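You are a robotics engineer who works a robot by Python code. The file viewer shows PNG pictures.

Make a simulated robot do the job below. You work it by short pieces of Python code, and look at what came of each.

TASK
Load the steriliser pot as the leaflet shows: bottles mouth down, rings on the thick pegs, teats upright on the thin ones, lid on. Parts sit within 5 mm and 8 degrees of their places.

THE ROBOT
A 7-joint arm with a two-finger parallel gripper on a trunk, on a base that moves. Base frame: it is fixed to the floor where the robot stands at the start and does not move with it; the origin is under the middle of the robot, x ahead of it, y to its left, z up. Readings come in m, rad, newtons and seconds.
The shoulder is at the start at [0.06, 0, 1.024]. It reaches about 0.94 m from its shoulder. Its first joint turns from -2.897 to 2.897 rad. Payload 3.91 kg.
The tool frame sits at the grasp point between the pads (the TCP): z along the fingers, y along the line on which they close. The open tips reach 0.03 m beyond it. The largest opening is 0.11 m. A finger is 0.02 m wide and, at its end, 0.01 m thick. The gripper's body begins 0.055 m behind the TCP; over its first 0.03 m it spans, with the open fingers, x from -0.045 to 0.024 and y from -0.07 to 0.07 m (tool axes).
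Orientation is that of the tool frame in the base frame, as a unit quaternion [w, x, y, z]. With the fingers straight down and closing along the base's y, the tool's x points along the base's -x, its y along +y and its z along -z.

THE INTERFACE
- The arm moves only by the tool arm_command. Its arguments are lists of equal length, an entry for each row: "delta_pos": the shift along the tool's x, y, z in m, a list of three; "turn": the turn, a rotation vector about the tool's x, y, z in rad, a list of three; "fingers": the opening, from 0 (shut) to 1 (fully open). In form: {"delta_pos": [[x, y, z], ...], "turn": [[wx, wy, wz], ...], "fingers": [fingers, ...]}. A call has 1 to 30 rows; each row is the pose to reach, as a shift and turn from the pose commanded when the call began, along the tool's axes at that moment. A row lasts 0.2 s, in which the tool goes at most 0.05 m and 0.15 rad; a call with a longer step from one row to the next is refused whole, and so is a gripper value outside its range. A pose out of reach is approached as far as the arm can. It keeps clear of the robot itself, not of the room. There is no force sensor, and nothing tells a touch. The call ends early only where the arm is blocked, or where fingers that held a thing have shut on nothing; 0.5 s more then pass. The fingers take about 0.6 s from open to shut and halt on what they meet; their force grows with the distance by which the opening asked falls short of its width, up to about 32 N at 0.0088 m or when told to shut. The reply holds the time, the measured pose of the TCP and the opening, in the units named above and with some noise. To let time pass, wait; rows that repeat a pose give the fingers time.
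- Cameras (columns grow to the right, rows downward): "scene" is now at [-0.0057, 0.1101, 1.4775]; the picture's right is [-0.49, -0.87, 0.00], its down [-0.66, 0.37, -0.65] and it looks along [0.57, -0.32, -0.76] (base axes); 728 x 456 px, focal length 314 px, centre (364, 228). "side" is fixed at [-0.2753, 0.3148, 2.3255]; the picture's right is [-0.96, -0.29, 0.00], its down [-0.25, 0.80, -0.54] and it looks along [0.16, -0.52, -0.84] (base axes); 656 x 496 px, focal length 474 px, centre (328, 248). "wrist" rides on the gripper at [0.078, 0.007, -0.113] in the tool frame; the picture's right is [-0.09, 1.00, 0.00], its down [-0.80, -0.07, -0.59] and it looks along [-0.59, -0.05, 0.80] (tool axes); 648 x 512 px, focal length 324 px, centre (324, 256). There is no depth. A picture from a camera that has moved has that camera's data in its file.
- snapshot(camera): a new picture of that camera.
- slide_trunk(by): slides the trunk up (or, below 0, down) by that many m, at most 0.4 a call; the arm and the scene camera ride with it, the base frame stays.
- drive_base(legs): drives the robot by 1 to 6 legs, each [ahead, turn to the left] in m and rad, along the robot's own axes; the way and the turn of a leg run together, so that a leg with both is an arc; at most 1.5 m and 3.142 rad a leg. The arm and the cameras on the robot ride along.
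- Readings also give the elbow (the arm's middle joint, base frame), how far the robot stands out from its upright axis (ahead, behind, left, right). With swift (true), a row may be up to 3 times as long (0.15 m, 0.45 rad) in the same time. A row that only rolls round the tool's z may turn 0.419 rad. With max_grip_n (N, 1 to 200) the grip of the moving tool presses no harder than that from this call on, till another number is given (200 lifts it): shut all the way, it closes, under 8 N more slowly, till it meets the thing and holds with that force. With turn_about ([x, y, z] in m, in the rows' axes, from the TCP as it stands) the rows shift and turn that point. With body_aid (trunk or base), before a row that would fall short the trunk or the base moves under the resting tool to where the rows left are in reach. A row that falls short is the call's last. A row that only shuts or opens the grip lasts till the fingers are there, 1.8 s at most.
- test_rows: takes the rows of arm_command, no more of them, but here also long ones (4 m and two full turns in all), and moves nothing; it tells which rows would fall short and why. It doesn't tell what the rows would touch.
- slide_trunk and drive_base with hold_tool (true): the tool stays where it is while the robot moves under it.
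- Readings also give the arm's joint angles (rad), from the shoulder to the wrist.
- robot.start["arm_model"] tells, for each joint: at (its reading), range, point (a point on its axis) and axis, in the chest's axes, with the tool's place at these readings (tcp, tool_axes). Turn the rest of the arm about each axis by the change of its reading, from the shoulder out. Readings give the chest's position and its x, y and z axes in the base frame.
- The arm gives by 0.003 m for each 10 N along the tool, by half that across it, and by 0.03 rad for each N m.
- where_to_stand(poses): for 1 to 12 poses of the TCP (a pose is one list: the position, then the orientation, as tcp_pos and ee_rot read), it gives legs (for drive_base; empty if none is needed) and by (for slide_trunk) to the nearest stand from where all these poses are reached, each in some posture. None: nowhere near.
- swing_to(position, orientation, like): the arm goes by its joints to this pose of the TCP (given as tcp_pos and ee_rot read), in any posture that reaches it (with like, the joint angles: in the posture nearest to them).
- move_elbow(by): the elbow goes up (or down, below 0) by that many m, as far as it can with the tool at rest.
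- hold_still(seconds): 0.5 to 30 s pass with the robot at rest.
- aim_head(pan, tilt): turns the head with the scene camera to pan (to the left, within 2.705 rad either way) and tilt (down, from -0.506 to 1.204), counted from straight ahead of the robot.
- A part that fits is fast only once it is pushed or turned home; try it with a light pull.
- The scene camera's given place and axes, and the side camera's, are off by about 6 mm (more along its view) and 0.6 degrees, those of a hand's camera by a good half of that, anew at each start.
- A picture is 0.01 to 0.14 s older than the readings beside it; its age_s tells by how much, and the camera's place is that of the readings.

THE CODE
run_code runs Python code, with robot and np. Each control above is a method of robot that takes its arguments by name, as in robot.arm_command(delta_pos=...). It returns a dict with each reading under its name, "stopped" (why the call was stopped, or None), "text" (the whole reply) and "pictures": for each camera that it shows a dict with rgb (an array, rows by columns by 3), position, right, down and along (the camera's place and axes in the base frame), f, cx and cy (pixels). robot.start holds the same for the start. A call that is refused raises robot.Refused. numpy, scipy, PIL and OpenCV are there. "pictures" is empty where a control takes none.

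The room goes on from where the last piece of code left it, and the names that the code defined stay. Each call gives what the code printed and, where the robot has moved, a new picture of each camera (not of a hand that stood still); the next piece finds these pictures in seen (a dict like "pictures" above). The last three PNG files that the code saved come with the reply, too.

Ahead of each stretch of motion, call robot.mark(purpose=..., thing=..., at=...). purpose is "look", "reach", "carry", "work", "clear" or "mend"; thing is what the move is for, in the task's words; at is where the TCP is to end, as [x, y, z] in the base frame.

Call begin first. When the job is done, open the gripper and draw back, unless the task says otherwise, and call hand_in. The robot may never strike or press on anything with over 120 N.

Request:
begin()

```text
The code runs in /workdir/runs/start0.
time: 0.0
tcp_pos: [0.1894, -0.3873, 1.1656]
ee_rot: [0.001, 0.0, 1.0, 0.0]
width: 0.1098
joint angles: [0.442, 0.082, -0.86, 1.712, 0.063, 1.377, -1.312]
elbow: [0.1003, -0.0506, 1.4014]
trunk travel left (down, up): [-0.469, 0.141]
robot x, y, heading: [0.0018, 0.0002, -0.002]
stands out: [0.25, 0.25, 0.258, 0.458]
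chest position: [0.0004, 0.0009, 1.0244]
chest axes: [[1.0, 0.0, 0.0], [0.0, 1.0, 0.0], [0.0, 0.0, 1.0]]
head pan, tilt: [-0.513, 0.864]
at 0 s; pictures: scene, wrist, side
```

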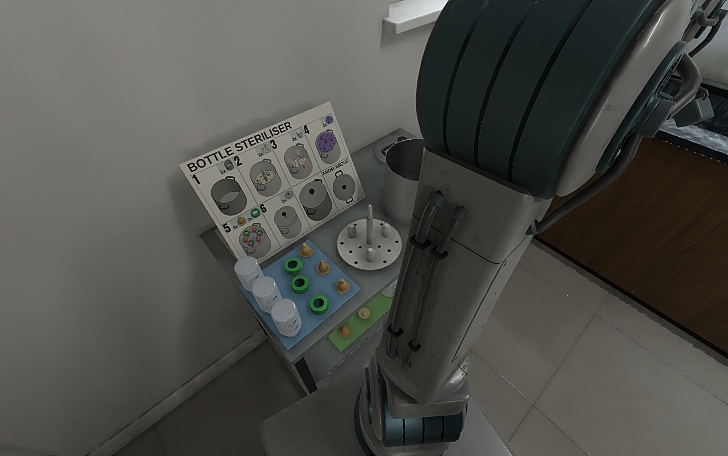

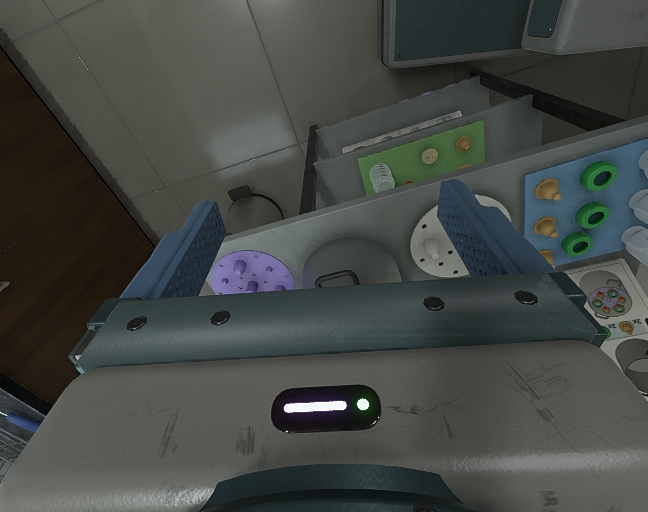

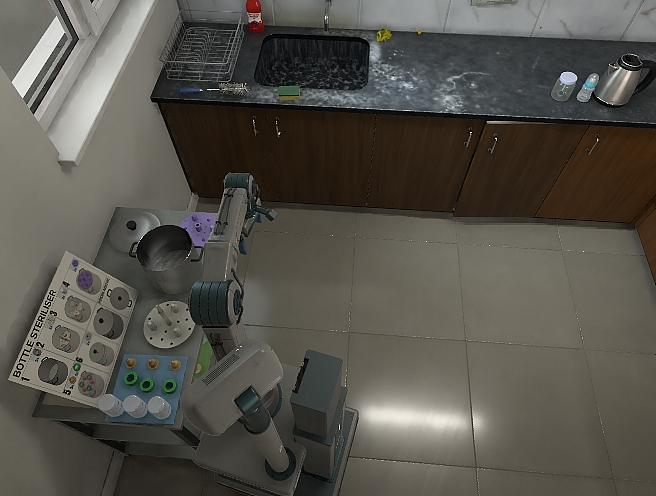

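```python
import cv2, json
from PIL import Image
st=robot.start
print({k:v for k,v in st.items() if k not in('pictures','text')})
print(st['text'])
P=st['pictures']
for k,p in P.items():
    print(k,{a:b for a,b in p.items() if a!='rgb'})
def crop(p,box,s,name,gamma=1.0):
    im=p['rgb'] if isinstance(p,dict) else p
    x0,y0,x1,y1=box
    c=cv2.resize(np.ascontiguousarray(im[y0:y1,x0:x1]).astype(np.float32),None,fx=s,fy=s,interpolation=cv2.INTER_CUBIC)
    c=np.clip(c,0,255)
    c=255*(c/255)**gamma
    Image.fromarray(c.astype(np.uint8)).save(name)
crop(P['scene'],(170,90,380,280),6,'a.png',0.8)
crop(P['side'],(0,190,240,440),5,'b.png',0.8)
```

```text
{'stopped': None, 'time': 0.0, 'tcp_pos': [0.1894, -0.3873, 1.1656], 'ee_rot': [0.001, 0.0, 1.0, 0.0], 'width': 0.1098, 'joint angles': [0.442, 0.082, -0.86, 1.712, 0.063, 1.377, -1.312], 'elbow': [0.1003, -0.0506, 1.4014], 'trunk travel left (down, up)': [-0.469, 0.141], 'robot x, y, heading': [0.0018, 0.0002, -0.002], 'stands out': [0.25, 0.25, 0.258, 0.458], 'chest position': [0.0004, 0.0009, 1.0244], 'chest axes': [[1.0, 0.0, 0.0], [0.0, 1.0, 0.0], [0.0, 0.0, 1.0]], 'head pan, tilt': [-0.513, 0.864], 'arm_model': {'at': [0.44122, 0.08168, -0.86045, 1.71217, 0.06301, 1.37637, -1.31214], 'range': [[-2.86234, 2.86234], [-1.46608, 2.05949], [-2.56563, 2.56563], [0.03491, 2.56563], [-2.86234, 2.86234], [-2.00713, 2.00713], [-3.00197, 3.00197]], 'point': [[0.06, 0.0, -0.1599], [0.06, 0.0, 0.0001], [0.0684, -0.0039, 0.1137], [0.098, -0.0496, 0.3768], [0.1303, -0.1623, 0.3922], [0.19, -0.388, 0.3462], [0.19, -0.388, 0.2762]], 'axis': [[0.0, 0.0, -1.0], [0.427, 0.9043, 0.0], [0.0737, -0.0348, 0.9967], [0.9617, 0.267, -0.0618], [0.2509, -0.9486, -0.1931], [0.9667, 0.2557, 0.0], [0.0, -0.0002, -1.0]], 'slides': [False, False,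 False, False, False, False, False], 'tcp': [0.19, -0.3881, 0.1412], 'tool_axes': [[-1.0, 0.0, 0.0], [0.0, 1.0, -0.0002], [0.0, -0.0002, -1.0]]}}
time: 0.0
tcp_pos: [0.1894, -0.3873, 1.1656]
ee_rot: [0.001, 0.0, 1.0, 0.0]
width: 0.1098
joint angles: [0.442, 0.082, -0.86, 1.712, 0.063, 1.377, -1.312]
elbow: [0.1003, -0.0506, 1.4014]
trunk travel left (down, up): [-0.469, 0.141]
robot x, y, heading: [0.0018, 0.0002, -0.002]
stands out: [0.25, 0.25, 0.258, 0.458]
chest position: [0.0004, 0.0009, 1.0244]
chest axes: [[1.0, 0.0, 0.0], [0.0, 1.0, 0.0], [0.0, 0.0, 1.0]]
head pan, tilt: [-0.513, 0.864]
scene {'position': array([-0.0057,  0.1101,  1.4775]), 'right': array([-0.4904, -0.8715,  0.    ]), 'down': array([-0.6623,  0.3727, -0.6499]), 'along': array([ 0.5664, -0.3187, -0.76  ]), 'f': 314.1, 'cx': 364.0, 'cy': 228.0, 'age_s': 0.039}
wrist {'position': array([ 0.1118, -0.3793,  1.279 ]), 'right': array([8.720e-02, 9.962e-01, 1.000e-04]), 'down': array([ 0.8005, -0.0702,  0.5953]), 'along': array([ 0.5931, -0.0518, -0.8035]), 'f': 323.6, 'cx': 324.0, 'cy': 256.0, 'age_s': 0.029}
side {'position': array([-0.2753,  0.3148,  2.3255]), 'right': array([-0.9565, -0.2919,  0.    ]), 'down': array([-0.2454,  0.8043, -0.5412]), 'along': array([ 0.158 , -0.5176, -0.8409]), 'f': 474.4, 'cx': 328.0, 'cy': 248.0, 'age_s': 0.042}
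at 0 s; pictures: a.png, b.png
```

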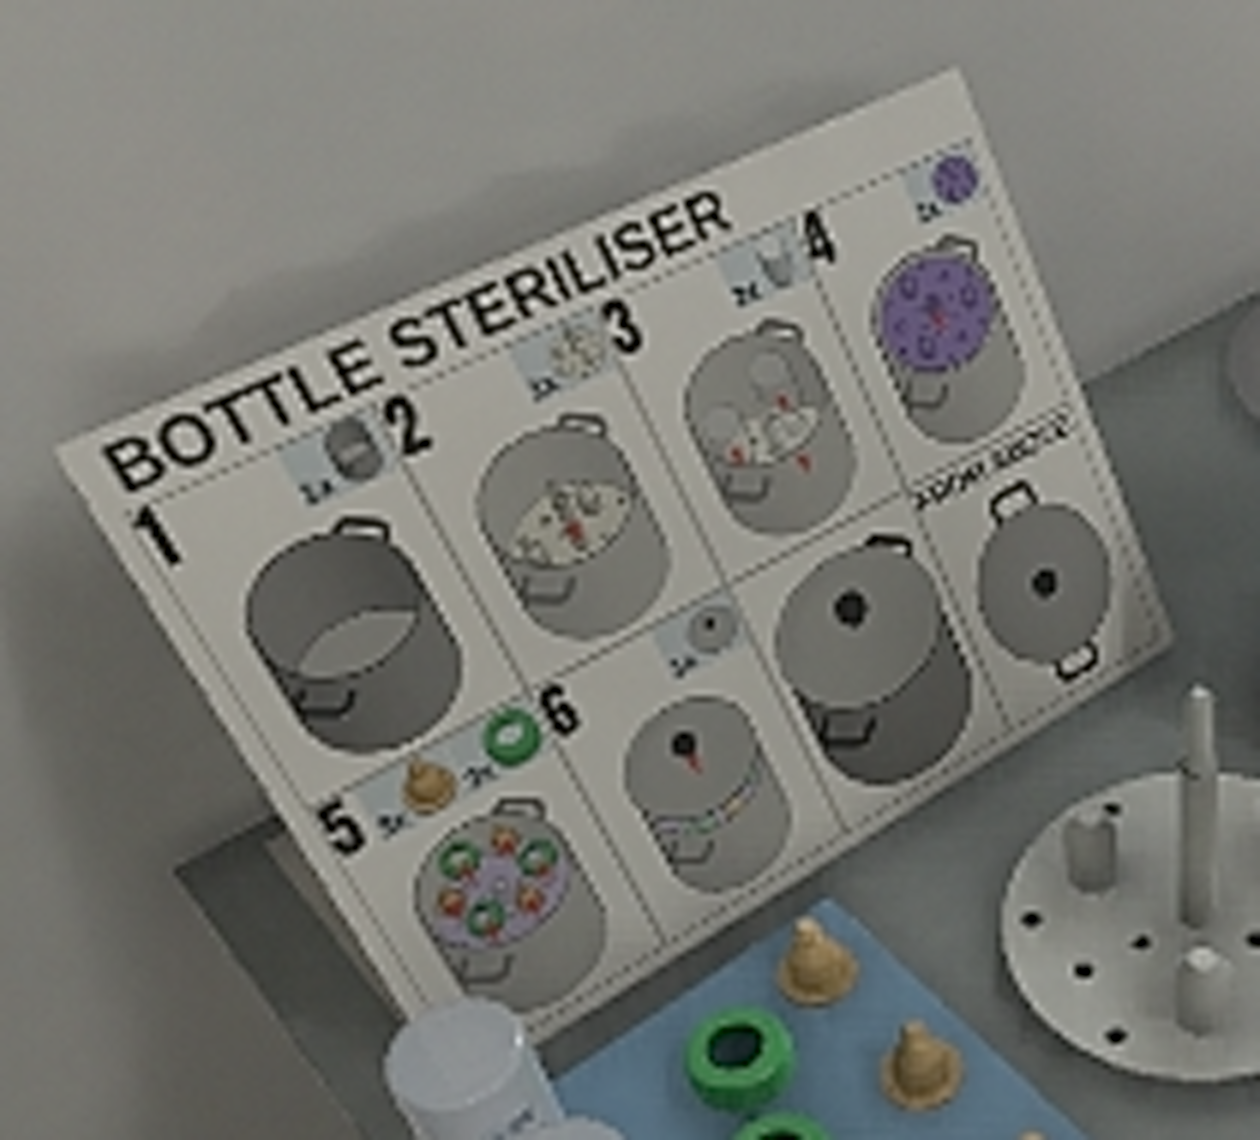

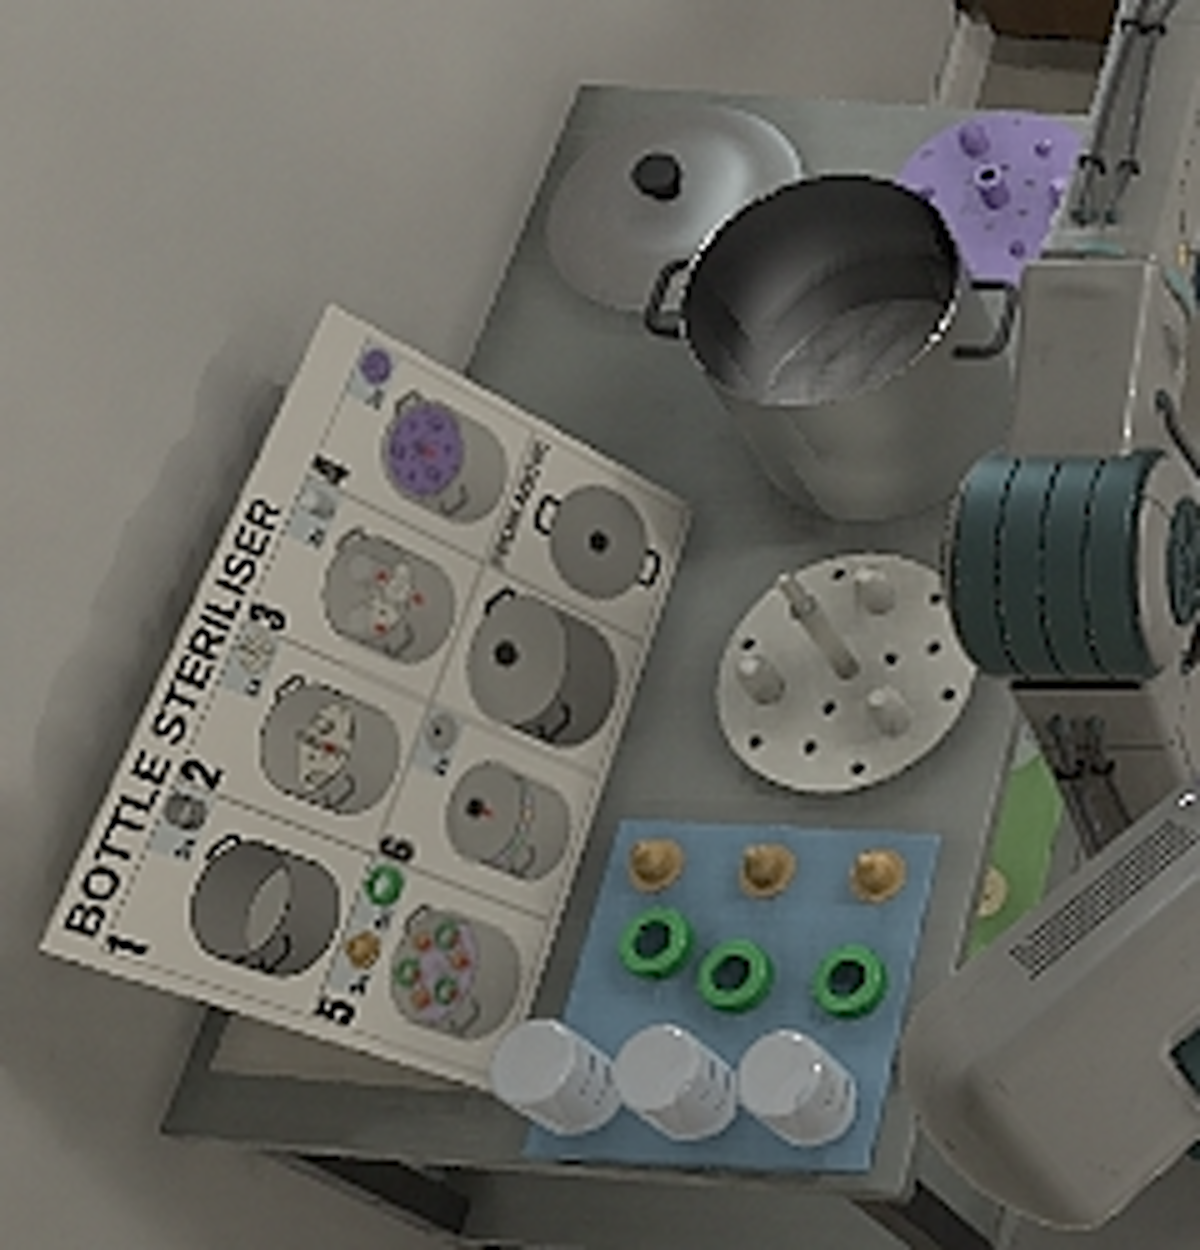

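```python
def snap(cam,n=4):
    ps=[robot.snapshot(camera=cam)['pictures'][cam] for i in range(n)]
    p=dict(ps[-1]); p['rgb']=np.mean([q['rgb'].astype(np.float32) for q in ps],0)
    for k in ('position','right','down','along'): p[k]=np.mean([q[k] for q in ps],0)
    return p
S0=snap('scene',8); D0=snap('side',8); W0=snap('wrist',8)
crop(S0,(220,230,370,350),8,'a.png',0.8)
crop(W0,(400,120,648,300),5,'b.png',0.8)
crop(W0,(190,200,420,310),6,'c.png',0.8)
print(robot.snapshot(camera='scene')['text'])
```

```text
taken
at 0 s; pictures: a.png, b.png, c.png
```

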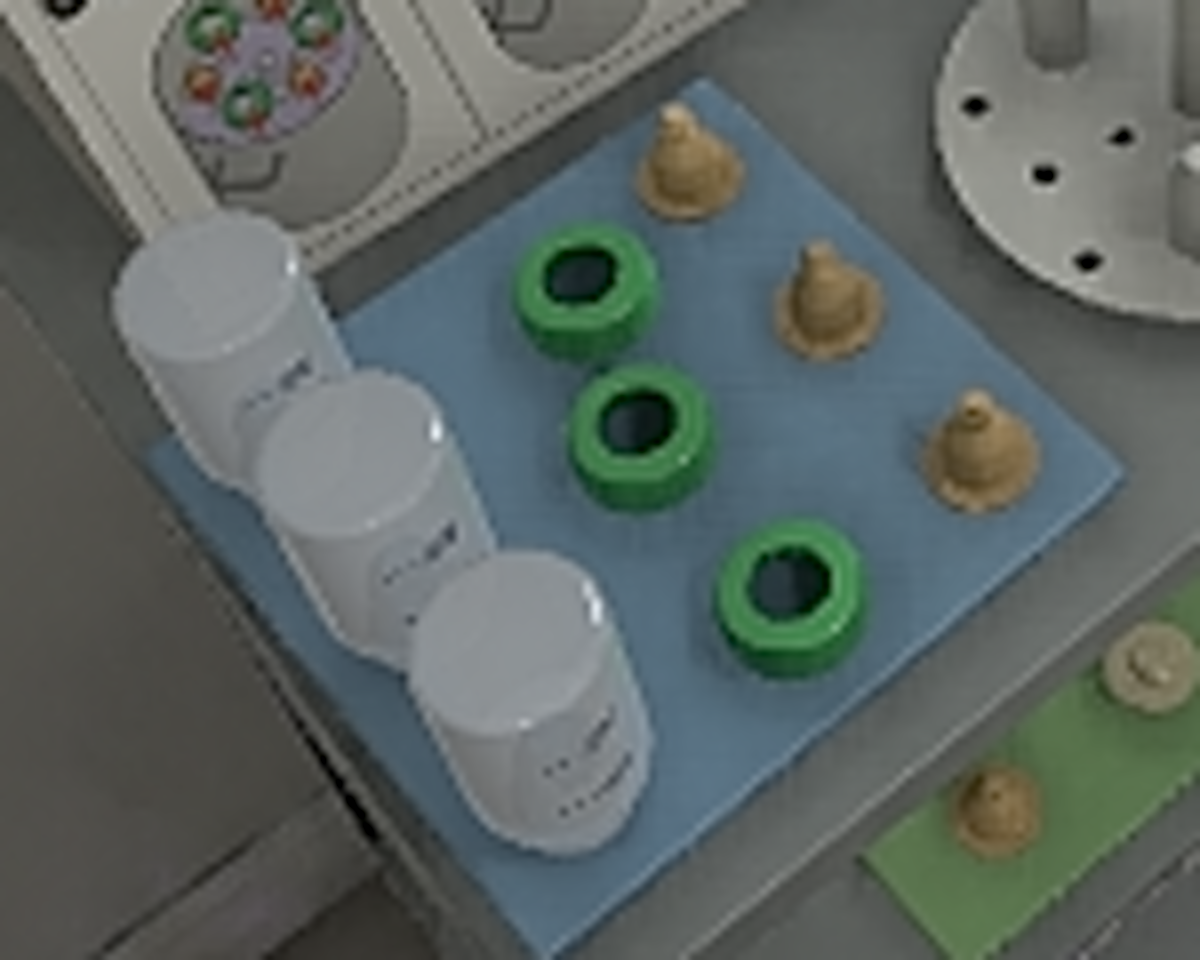

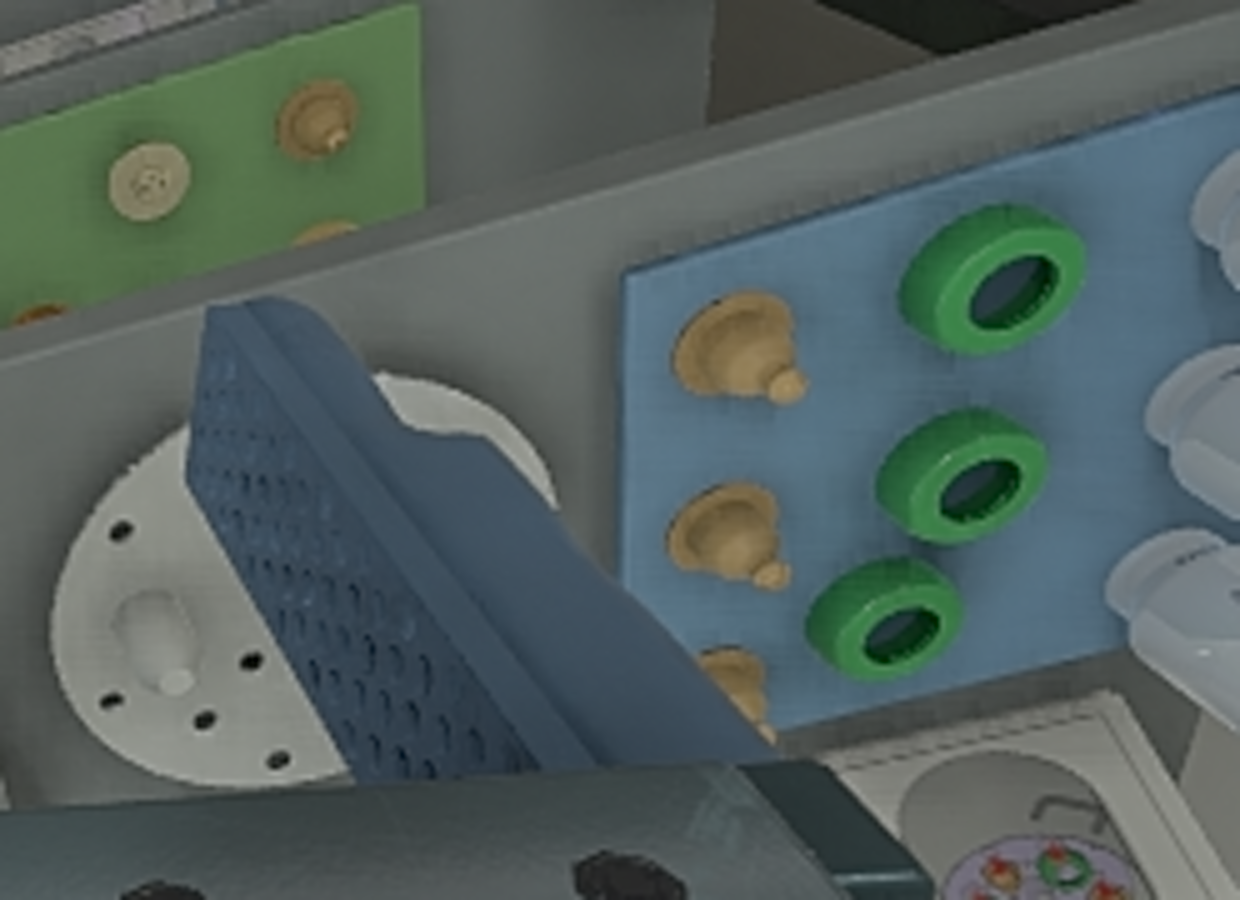

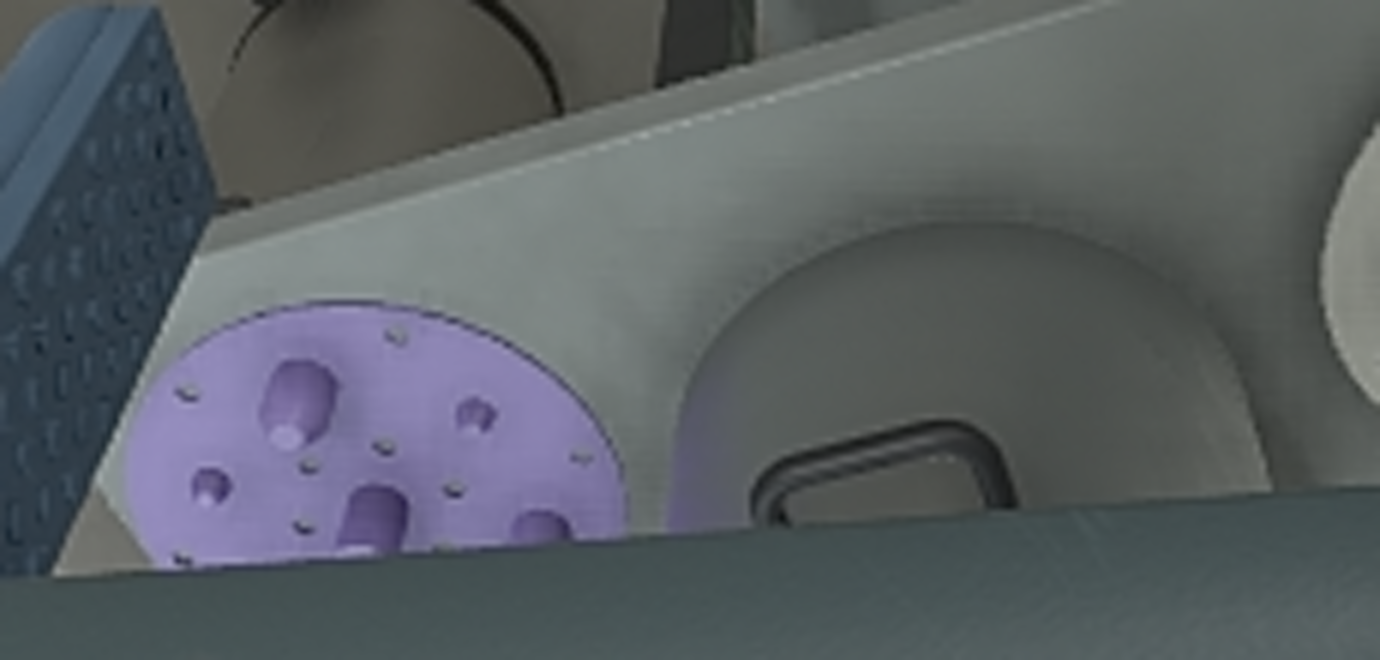

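```python
def ray(p,uv):
    d=p['along']+p['right']*(uv[0]-p['cx'])/p['f']+p['down']*(uv[1]-p['cy'])/p['f']
    return np.array(p['position']),d/np.linalg.norm(d)
def proj(p,X):
    X=np.asarray(X,float); d=X-p['position']
    z=d@p['along']
    return np.stack([p['cx']+p['f']*(d@p['right'])/z,p['cy']+p['f']*(d@p['down'])/z],-1)
def tri(obs):
    A=np.zeros((3,3));b=np.zeros(3)
    for p,uv in obs:
        o,d=ray(p,uv);M=np.eye(3)-np.outer(d,d);A+=M;b+=M@o
    X=np.linalg.solve(A,b)
    return X,[np.round(proj(p,X)-uv,1).tolist() for p,uv in obs]
def onz(p,uv,z):
    o,d=ray(p,uv);return o+d*(z-o[2])/d[2]
np.set_printoptions(precision=4,suppress=True,linewidth=160)
crop(D0,(90,340,200,430),10,'a.png',0.8)
crop(D0,(100,200,230,355),8,'b.png',0.8)
crop(S0,(320,120,440,280),8,'c.png',0.7)
```

```text
at 0 s; pictures: a.png, b.png, c.png
```

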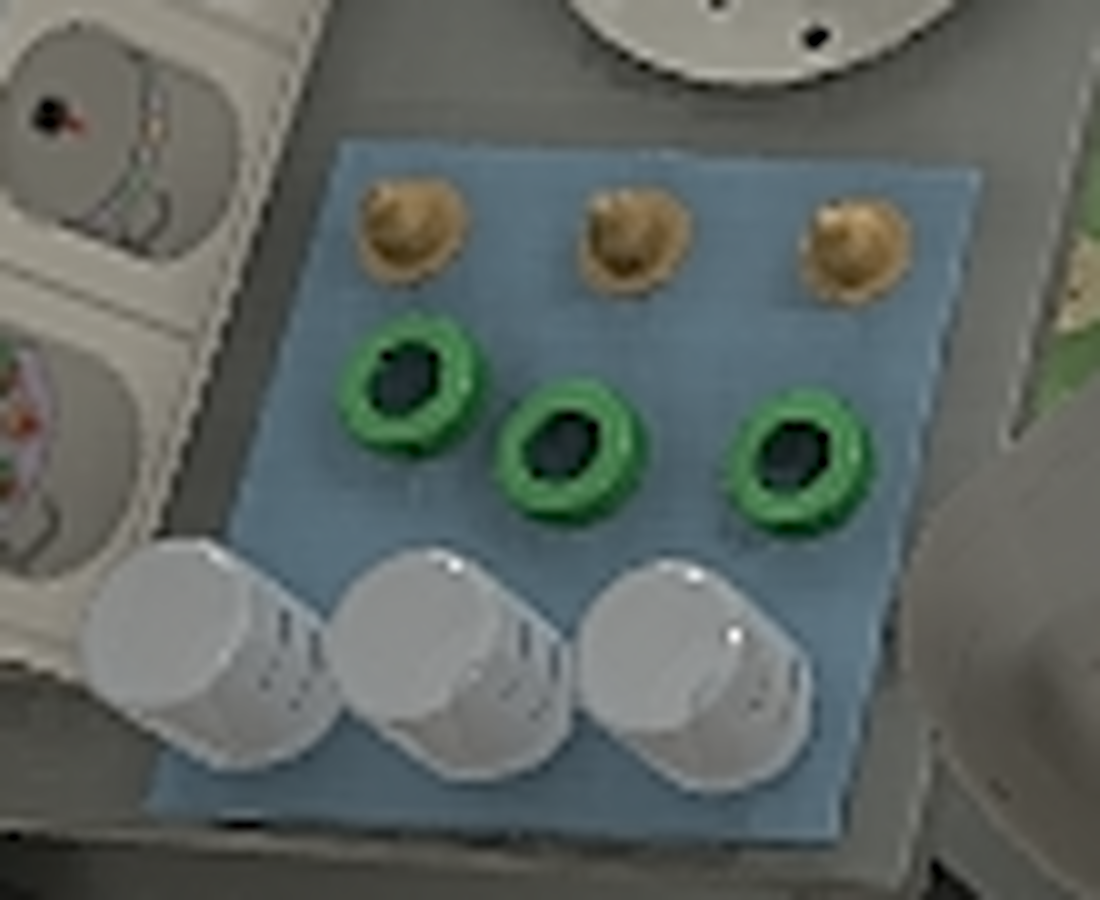

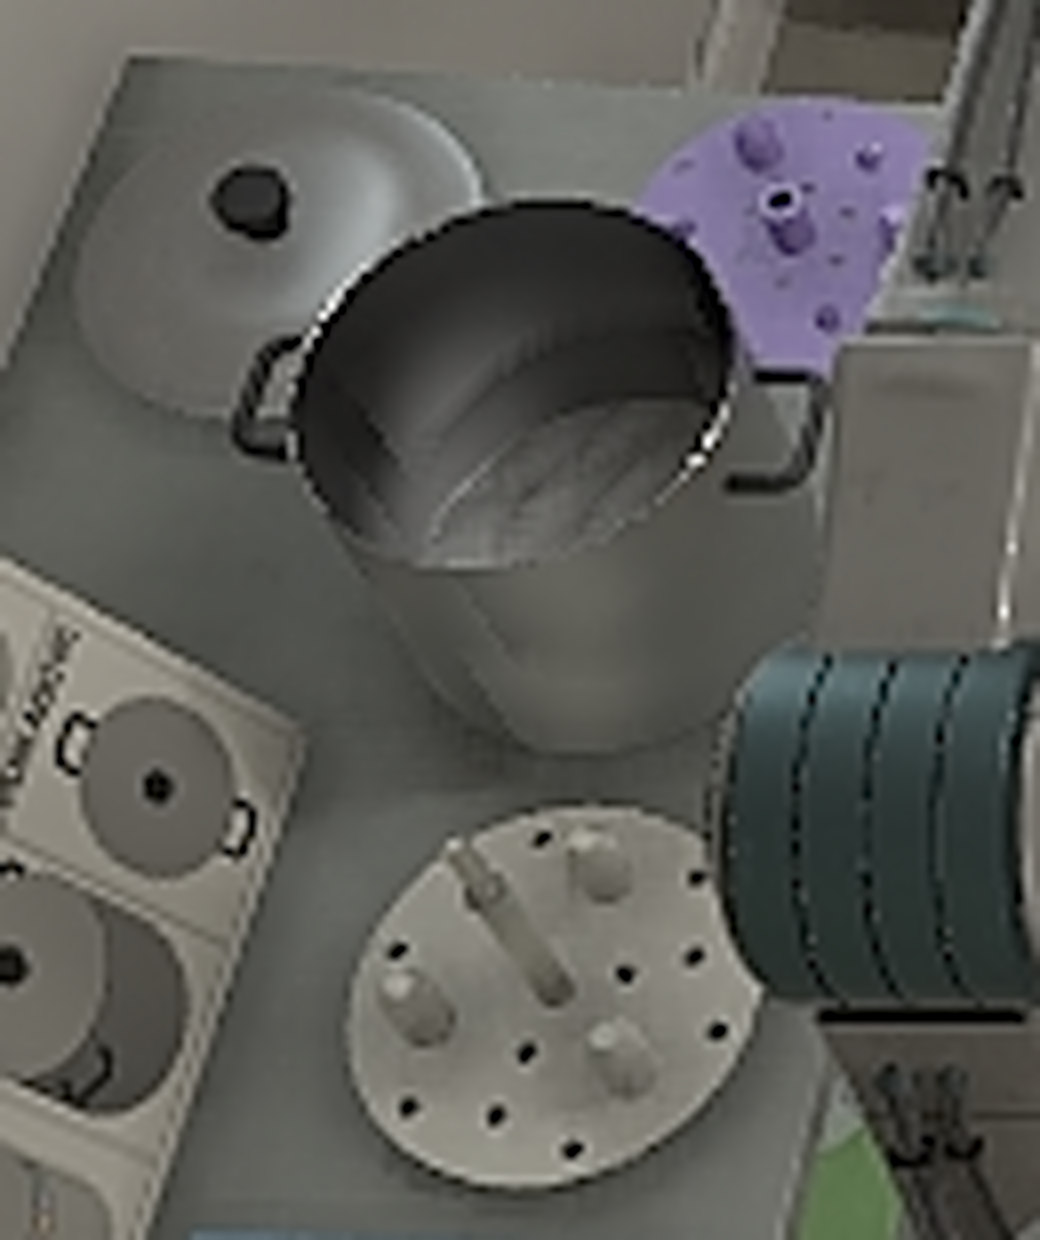

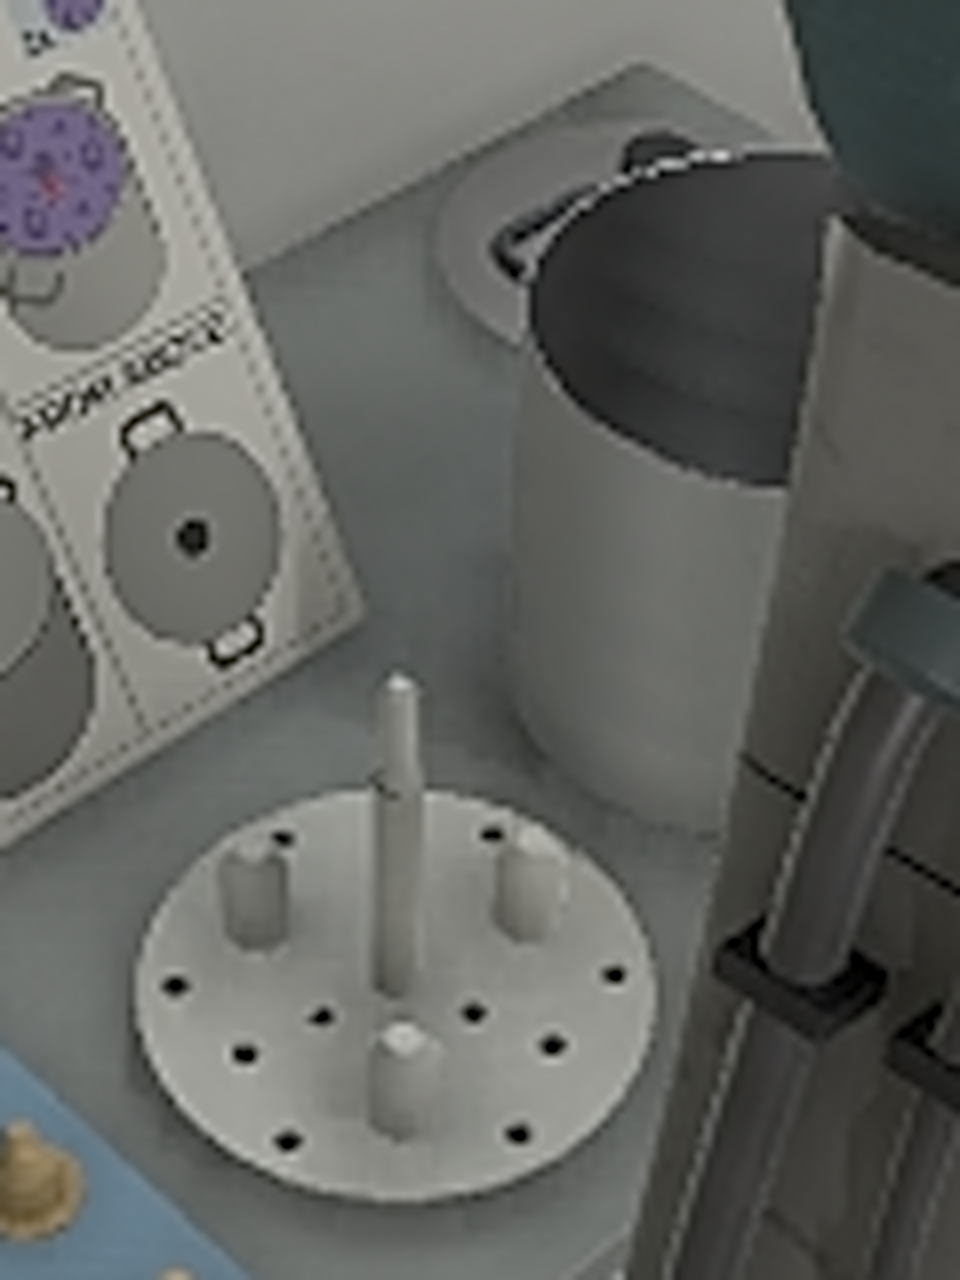

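```python
def cv(d,x0,y0,s): return {k:np.array([x0+v[0]/s,y0+v[1]/s]) for k,v in d.items()}
oS={**cv(dict(M1=(703,78),M2=(1127,468),M4=(145,455),R1=(580,275),R2=(638,422),R3=(790,584),T1=(677,118),T2=(820,256),T3=(975,406),B1=(207,286),B2=(350,453),B3=(507,643)),220,230,8),
 **cv(dict(post=(400,683),P1=(248,850),P2=(531,838),P3=(402,1038),H1=(175,986),H2=(245,1054),H3=(322,1017),H4=(288,1141),H5=(518,1134),H6=(474,1013),H7=(552,1045),H8=(614,974),H9=(492,834),H10=(283,838),C1=(643,62),L1=(365,620)),320,120,8)}
oD={**cv(dict(M1=(343,140),M2=(983,170),M3=(838,840),M4=(147,808),R1=(405,378),R2=(562,446),R3=(795,455),T1=(385,197),T2=(605,207),T3=(833,218),B1=(168,623),B2=(412,635),B3=(660,645)),90,340,10),
 **cv(dict(post=(455,847),P1=(397,986),P2=(582,842),P3=(604,1038),H1=(408,1106),H2=(496,1115),H3=(527,1052),H4=(572,1149),H5=(717,1031),H6=(626,974),H7=(694,957),H8=(697,878),H9=(542,839),H10=(398,950),C1=(128,57),L1=(308,738),hub=(781,200),knob=(248,197)),100,200,8)}
oW=cv(dict(M2=(625,273),R3=(1013,292),R2=(979,491),R1=(901,636),T3=(788,385),T2=(772,575),P2=(176,682),H8=(121,531),H9=(111,701)),400,120,5)
X0={}
for k in oS:
    obs=[(p,o[k]) for p,o in((S0,oS),(D0,oD),(W0,oW)) if k in o]
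    if len(obs)>1:
        X,r=tri(obs);X0[k]=X;print(k,X,r, tri(obs[:2])[0] if len(obs)>2 else '')
```

```text
M1 [ 0.5408 -0.0211  0.7971] [[0.5, -0.4], [-0.2, 0.6]] 
M2 [ 0.3395 -0.0775  0.7866] [[0.8, 0.1], [-1.2, 0.0], [0.3, -1.6]] [ 0.3178 -0.0654  0.832 ]
M4 [0.4879 0.187  0.7972] [[0.1, -0.3], [0.0, 0.3]] 
R1 [0.4777 0.0459 0.8069] [[0.7, -0.5], [-0.8, 0.2], [0.5, -1.3]] [0.4687 0.0481 0.8197]
R2 [0.4192 0.0503 0.8056] [[0.5, -0.5], [-0.9, 0.1], [0.5, -1.7]] [0.4096 0.0526 0.8205]
R3 [0.3465 0.0316 0.8057] [[0.7, -0.6], [-1.0, 0.2], [0.5, -2.1]] [0.3317 0.0361 0.8338]
T1 [0.4947 0.0012 0.8407] [[0.4, -0.4], [-0.2, 0.5]] 
T2 [ 0.4361 -0.0207  0.8225] [[0.7, -0.5], [-0.8, 0.2], [0.3, -1.3]] [ 0.428  -0.0178  0.8346]
T3 [ 0.3641 -0.039   0.822 ] [[0.7, -0.5], [-1.0, 0.2], [0.4, -1.9]] [ 0.3518 -0.0337  0.8438]
B1 [0.4614 0.1469 0.8951] [[0.2, -0.3], [0.0, 0.3]] 
B2 [0.39   0.1288 0.8963] [[0.1, -0.3], [0.0, 0.2]] 
B3 [0.3152 0.1112 0.9032] [[0.1, -0.5], [0.1, 0.3]] 
post [ 0.4459 -0.1622  0.9442] [[0.7, -0.1], [-0.4, 0.4]] 
P1 [ 0.4942 -0.1333  0.8366] [[0.8, -0.2], [-0.5, 0.5]] 
P2 [ 0.4528 -0.219   0.8362] [[0.5, -0.3], [-0.8, -0.1], [0.3, -1.5]] [ 0.4491 -0.2167  0.8399]
P3 [ 0.3982 -0.1371  0.84  ] [[0.6, -0.1], [-0.4, 0.4]] 
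H1 [ 0.4822 -0.097   0.7985] [[0.6, -0.3], [-0.3, 0.5]] 
H2 [ 0.4435 -0.1037  0.8008] [[0.6, -0.2], [-0.3, 0.5]] 
H3 [ 0.4454 -0.134   0.7989] [[0.6, -0.2], [-0.4, 0.4]] 
H4 [ 0.405  -0.0991  0.8021] [[0.6, -0.2], [-0.3, 0.5]] 
H5 [ 0.3735 -0.1677  0.7958] [[0.7, 0.0], [-0.5, 0.4]] 
H6 [ 0.4223 -0.1801  0.7973] [[0.6, -0.0], [-0.4, 0.3]] 
H7 [ 0.3982 -0.1963  0.7963] [[0.7, 0.1], [-0.5, 0.3]] 
H8 [ 0.4153 -0.2315  0.7965] [[0.4, -0.5], [-0.8, 0.1], [0.1, -1.8]] [ 0.4153 -0.2325  0.7931]
H9 [ 0.4893 -0.2282  0.7977] [[0.6, -0.4], [-0.9, 0.1], [0.2, -1.5]] [ 0.4874 -0.2274  0.7981]
H10 [ 0.5196 -0.1593  0.8026] [[0.6, -0.1], [-0.4, 0.4]] 
C1 [ 0.9087 -0.5746  0.7761] [[0.3, 0.0], [-0.3, 0.2]] 
L1 [ 0.6197 -0.2485  0.7835] [[0.2, -0.0], [-0.2, 0.2]]
at 0 s; pictures: none, as the robot has not moved
```

```python
from scipy.spatial.transform import Rotation as Rot
from scipy.optimize import least_squares
def Rq(q): return Rot.from_quat([q[1],q[2],q[3],q[0]]).as_matrix()
def qR(R):
    q=Rot.from_matrix(R).as_quat(); return [q[3],q[0],q[1],q[2]]
def corr(p,c):
    # c: 6-vector in camera axes (shift, rotation)
    R=np.stack([p['right'],p['down'],p['along']],1)
    U,_,Vt=np.linalg.svd(R);R=U@Vt
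    R2=R@Rot.from_rotvec(c[3:6]).as_matrix()
    q=dict(p);q['position']=p['position']+R@c[:3];q['right'],q['down'],q['along']=R2.T
    return q
views={'S0':('scene',S0,oS),'D0':('side',D0,oD),'W0':('wrist',W0,oW)}
CAL={'scene':np.zeros(6),'side':np.zeros(6),'wrist':np.zeros(6)}
SIG={'scene':np.r_[.004,.004,.007,[.007]*3],'side':np.r_[.004,.004,.007,[.007]*3],'wrist':np.r_[.0025,.0025,.004,[.004]*3]}
def BA(views,groups=(),verbose=True,pix=0.35):
    names=sorted({k for v in views.values() for k in v[2]})
    names=[k for k in names if sum(k in v[2] for v in views.values())>1]
    cams=list(CAL); vn=list(views)
    x0=np.r_[np.concatenate([CAL[c] for c in cams]),np.zeros(6*len(vn)),np.concatenate([tri([(v[1],v[2][k]) for v in views.values() if k in v[2]])[0] for k in names])]
    sv=np.r_[[.0005]*3,[.001]*3]
    def un(x):
        C={c:x[6*i:6*i+6] for i,c in enumerate(cams)}
        V={n:x[18+6*i:24+6*i] for i,n in enumerate(vn)}
        X={k:x[18+6*len(vn)+3*i:][:3] for i,k in enumerate(names)}
        return C,V,X
    def res(x):
        C,V,X=un(x);r=[C[c]/SIG[c] for c in cams]+[V[n]/sv for n in vn]
        for n,(c,p,o) in views.items():
            q=corr(p,C[c]+V[n]);ks=[k for k in o if k in X]
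            if ks: r.append(((proj(q,np.array([X[k] for k in ks]))-np.array([o[k] for k in ks]))/pix).ravel())
        for g in groups:
            z=np.array([X[k][2] for k in g if k in X])
            if len(z)>1:r.append((z-z.mean())/0.0003)
        return np.concatenate(r)
    s=least_squares(res,x0,loss='soft_l1',f_scale=2.,x_scale=0.005)
    C,V,X=un(s.x)
    CV={n:corr(p,C[c]+V[n]) for n,(c,p,o) in views.items()}
    if verbose:
        print('cost',s.cost)
        for c in cams:print(c,C[c])
        for k in names:print(k,X[k],{n:np.round(proj(CV[n],X[k])-v[2][k],1).tolist() for n,v in views.items() if k in v[2]})
    return C,CV,X
groups=[['M1','M2','M3','M4'],['R1','R2','R3'],['T1','T2','T3'],['B1','B2','B3'],['P1','P2','P3'],['H%d'%i for i in range(1,11)]]
C,CV,X=BA(views,groups)
crop(D0,(200,160,300,260),10,'a.png',0.7)
```

```text
cost 7.543815781876865
scene [ 0.0012 -0.001   0.0025  0.0007 -0.0035 -0.    ]
side [-0.0008  0.0006 -0.0023 -0.0002 -0.0025 -0.0003]
wrist [ 0.0002 -0.0004 -0.0004  0.0011  0.0001  0.0006]
B1 [0.474  0.1484 0.8814] {'S0': [0.0, 0.0], 'D0': [-0.0, -0.0]}
B2 [0.4021 0.1297 0.8814] {'S0': [-0.1, 0.0], 'D0': [0.0, -0.1]}
B3 [0.3291 0.1114 0.8814] {'S0': [0.0, -0.1], 'D0': [0.1, 0.2]}
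C1 [ 0.9176 -0.5747  0.7726] {'S0': [-0.1, -0.0], 'D0': [0.0, -0.0]}
H1 [ 0.4889 -0.0962  0.794 ] {'S0': [-0.0, -0.2], 'D0': [0.1, 0.1]}
H10 [ 0.5293 -0.1602  0.794 ] {'S0': [0.0, 0.1], 'D0': [-0.1, -0.0]}
H2 [ 0.4512 -0.1037  0.794 ] {'S0': [-0.0, -0.1], 'D0': [0.1, 0.1]}
H3 [ 0.4521 -0.1337  0.794 ] {'S0': [-0.0, -0.1], 'D0': [0.1, 0.0]}
H4 [ 0.4131 -0.0995  0.794 ] {'S0': [-0.0, -0.1], 'D0': [0.1, 0.0]}
H5 [ 0.3784 -0.1665  0.794 ] {'S0': [0.0, 0.0], 'D0': [-0.0, 0.0]}
H6 [ 0.4281 -0.1794  0.794 ] {'S0': [-0.0, 0.0], 'D0': [0.0, -0.0]}
H7 [ 0.4035 -0.1953  0.794 ] {'S0': [0.0, 0.0], 'D0': [-0.0, -0.0]}
H8 [ 0.4192 -0.2303  0.794 ] {'S0': [-0.0, -0.1], 'D0': [-0.0, -0.0], 'W0': [0.0, -0.1]}
H9 [ 0.4942 -0.227   0.794 ] {'S0': [0.0, -0.0], 'D0': [-0.2, 0.0], 'W0': [-0.0, -0.1]}
L1 [ 0.6278 -0.2485  0.7785] {'S0': [-0.3, 0.0], 'D0': [0.2, -0.2]}
M1 [ 0.5528 -0.0214  0.785 ] {'S0': [0.1, -0.1], 'D0': [-0.0, 0.2]}
M2 [ 0.3423 -0.0758  0.785 ] {'S0': [0.3, 0.7], 'D0': [-0.3, -0.1], 'W0': [0.0, 0.2]}
M4 [0.499  0.1893 0.785 ] {'S0': [-0.1, -0.1], 'D0': [0.2, 0.0]}
P1 [ 0.5003 -0.1324  0.8333] {'S0': [0.1, -0.2], 'D0': [0.0, 0.2]}
P2 [ 0.4571 -0.2178  0.8333] {'S0': [-0.1, 0.2], 'D0': [-0.0, -0.2], 'W0': [0.0, 0.0]}
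P3 [ 0.4058 -0.1377  0.8333] {'S0': [-0.0, 0.0], 'D0': [0.0, -0.1]}
R1 [0.4813 0.0483 0.8047] {'S0': [-0.0, 0.0], 'D0': [0.0, 0.2], 'W0': [-0.1, 0.0]}
R2 [0.4221 0.0521 0.8046] {'S0': [-0.1, -0.1], 'D0': [0.1, -0.2], 'W0': [0.1, -0.0]}
R3 [0.3493 0.0334 0.8047] {'S0': [-0.0, -0.1], 'D0': [-0.1, -0.0], 'W0': [-0.0, -0.2]}
T1 [ 0.5116 -0.0006  0.8209] {'S0': [0.2, 0.2], 'D0': [-0.3, -0.0]}
T2 [ 0.4392 -0.0188  0.8209] {'S0': [0.0, 0.1], 'D0': [0.1, 0.1], 'W0': [-0.0, 0.1]}
T3 [ 0.367  -0.0372  0.8209] {'S0': [0.1, -0.1], 'D0': [-0.1, 0.0], 'W0': [0.0, -0.0]}
post [ 0.452  -0.162   0.9407] {'S0': [-0.1, 0.0], 'D0': [0.1, -0.1]}
at 0 s; pictures: a.png
```

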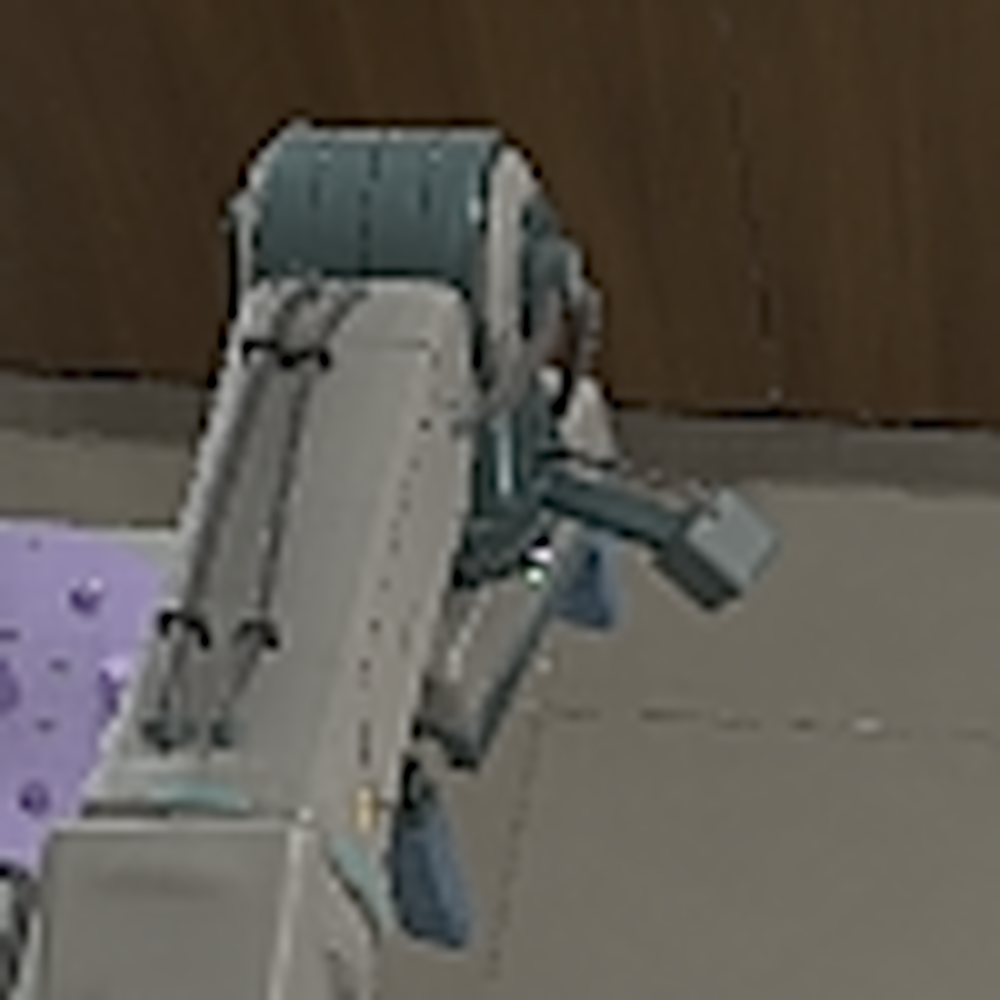

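```python
def circ(c,r,n=90):
    t=np.linspace(0,2*np.pi,n+1);return np.array(c)+np.stack([r*np.cos(t),r*np.sin(t),0*t],1)
def fitcirc(obs,x0,fix={}):
    # obs: list of (cam, pts Nx2)
    idx=[i for i in range(4) if i not in fix]
    def full(x):
        v=np.array(x0,float);v[idx]=x
        for i,a in fix.items():v[i]=a
        return v
    def res(x):
        v=full(x);r=[]
        for p,pts in obs:
            for uv in pts:
                Q=onz(p,uv,v[2]);d=Q[:2]-v[:2];n=d/np.linalg.norm(d)
                E=np.r_[v[:2]+n*v[3],v[2]];t=np.r_[-n[1],n[0],0]*1e-4
                a=proj(p,E);b=proj(p,E+t)-a;b/=np.linalg.norm(b)
                r.append((uv[0]-a[0])*b[1]-(uv[1]-a[1])*b[0])
        return np.array(r)
    s=least_squares(res,np.array(x0,float)[idx],x_scale=.001,loss='soft_l1')
    return full(s.x),np.sqrt(np.mean(s.fun**2))
def pts(l,x0,y0,s): return np.array(l,float)/s+[x0,y0]
def overlay(p,box,s,name,curves=(),points=(),gamma=0.8):
    x0,y0,x1,y1=box
    c=cv2.resize(np.ascontiguousarray(p['rgb'][y0:y1,x0:x1]).astype(np.float32),None,fx=s,fy=s,interpolation=cv2.INTER_CUBIC)
    c=(255*(np.clip(c,0,255)/255)**gamma).astype(np.uint8)
    cols=[(255,0,0),(0,255,0),(0,160,255),(255,255,0),(255,0,255),(0,255,255)]
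    for i,cu in enumerate(curves):
        uv=(proj(p,cu)-[x0,y0])*s
        for a in uv: cv2.circle(c,(int(a[0]),int(a[1])),1,cols[i%6],-1)
    for Q in points:
        a=(proj(p,Q)-[x0,y0])*s;cv2.drawMarker(c,(int(a[0]),int(a[1])),(255,0,0),cv2.MARKER_CROSS,12,1)
    Image.fromarray(c).save(name)
rimD=pts([(293,420),(327,310),(428,230),(560,199),(682,240),(738,340),(712,440),(640,515),(540,560),(440,570),(350,535),(303,480)],100,200,8)
rimS=pts([(527,295),(560,220),(640,172),(720,155),(800,150),(545,360),(600,425),(700,475),(780,487)],320,120,8)
rim,e=fitcirc([(CV['D0'],rimD),(CV['S0'],rimS)],[.52,-.38,.97,.095]);print('rim',rim,e)
botW=pts([(690,375),(780,277),(880,232),(970,221),(1080,240),(1180,300),(1240,385)],190,200,6)
botS=pts([(520,700),(570,770),(640,815),(710,832)],320,120,8)
botD=pts([(520,745),(580,755),(650,745),(710,718)],100,200,8)
bot,e=fitcirc([(CV['D0'],botD),(CV['S0'],botS),(CV['W0'],botW)],[.52,-.38,.783,.095]);print('bot',bot,e)
rkS=pts([(135,990),(170,890),(260,817),(450,790),(580,850),(657,985),(610,1110),(500,1185),(400,1200),(260,1165),(165,1080)],320,120,8)
rkD=pts([(347,1040),(375,940),(490,826),(590,803),(690,826),(755,1020),(680,1130),(530,1188),(400,1145)],100,200,8)
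rkW=pts([(52,620),(80,520),(150,447),(110,740),(250,786),(400,372),(500,415),(553,490)],400,120,5)
rk,e=fitcirc([(CV['D0'],rkD),(CV['S0'],rkS),(CV['W0'],rkW)],[.45,-.16,.794,.09]);print('rack',rk,e)
trW=pts([(125,460),(160,375),(240,320),(350,301),(480,330),(580,400),(627,490),(150,555)],190,200,6)
trD=pts([(640,200),(690,140),(760,103),(830,97),(910,118),(800,367)],100,200,8)
tr,e=fitcirc([(CV['D0'],trD),(CV['W0'],trW)],[.5,-.58,.787,.09]);print('tray',tr,e)
ldD=pts([(75,280),(110,185),(200,112),(320,85),(430,115),(482,190),(110,375),(200,418)],100,200,8)
ldS=pts([(438,240),(470,175),(540,130),(620,115),(700,125),(465,305),(515,345)],320,120,8)
ld,e=fitcirc([(CV['D0'],ldD),(CV['S0'],ldS)],[.75,-.5,.79,.1]);print('lid',ld,e)
print(fitcirc([(CV['D0'],ldD),(CV['S0'],ldS)],[.75,-.5,.79,.1],{2:.79}))
cur=[circ(v[:3],v[3]) for v in (rim,bot,rk,tr,ld)]
overlay(CV['D0'],(100,200,230,355),8,'a.png',cur)
overlay(CV['S0'],(320,120,440,280),8,'b.png',cur)
print('hub',[onz(CV['D0'],oD['hub'],z) for z in (.81,.82,.83,.84)])
print('knob',[onz(CV['D0'],oD['knob'],z) for z in (.82,.83,.84,.85)])
```

```text
rim [ 0.5286 -0.3656  0.9517  0.095 ] 0.2271462202087984
bot [ 0.5292 -0.3646  0.7867  0.0941] 0.3393848823674187
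rack [ 0.4537 -0.164   0.793   0.089 ] 0.4452160017637679
tray [ 0.5268 -0.5572  0.7948  0.0839] 0.748888144190127
lid [ 0.7743 -0.485   0.7846  0.1002] 0.2598387451295361
(array([ 0.7694, -0.4815,  0.79  ,  0.0999]), np.float64(0.32976756403218493))
hub [array([ 0.5357, -0.5685,  0.81  ]), array([ 0.5303, -0.5627,  0.82  ]), array([ 0.525 , -0.5568,  0.83  ]), array([ 0.5196, -0.551 ,  0.84  ])]
knob [array([ 0.7801, -0.4883,  0.82  ]), array([ 0.7731, -0.4829,  0.83  ]), array([ 0.7661, -0.4776,  0.84  ]), array([ 0.7591, -0.4722,  0.85  ])]
at 0 s; pictures: a.png, b.png
```

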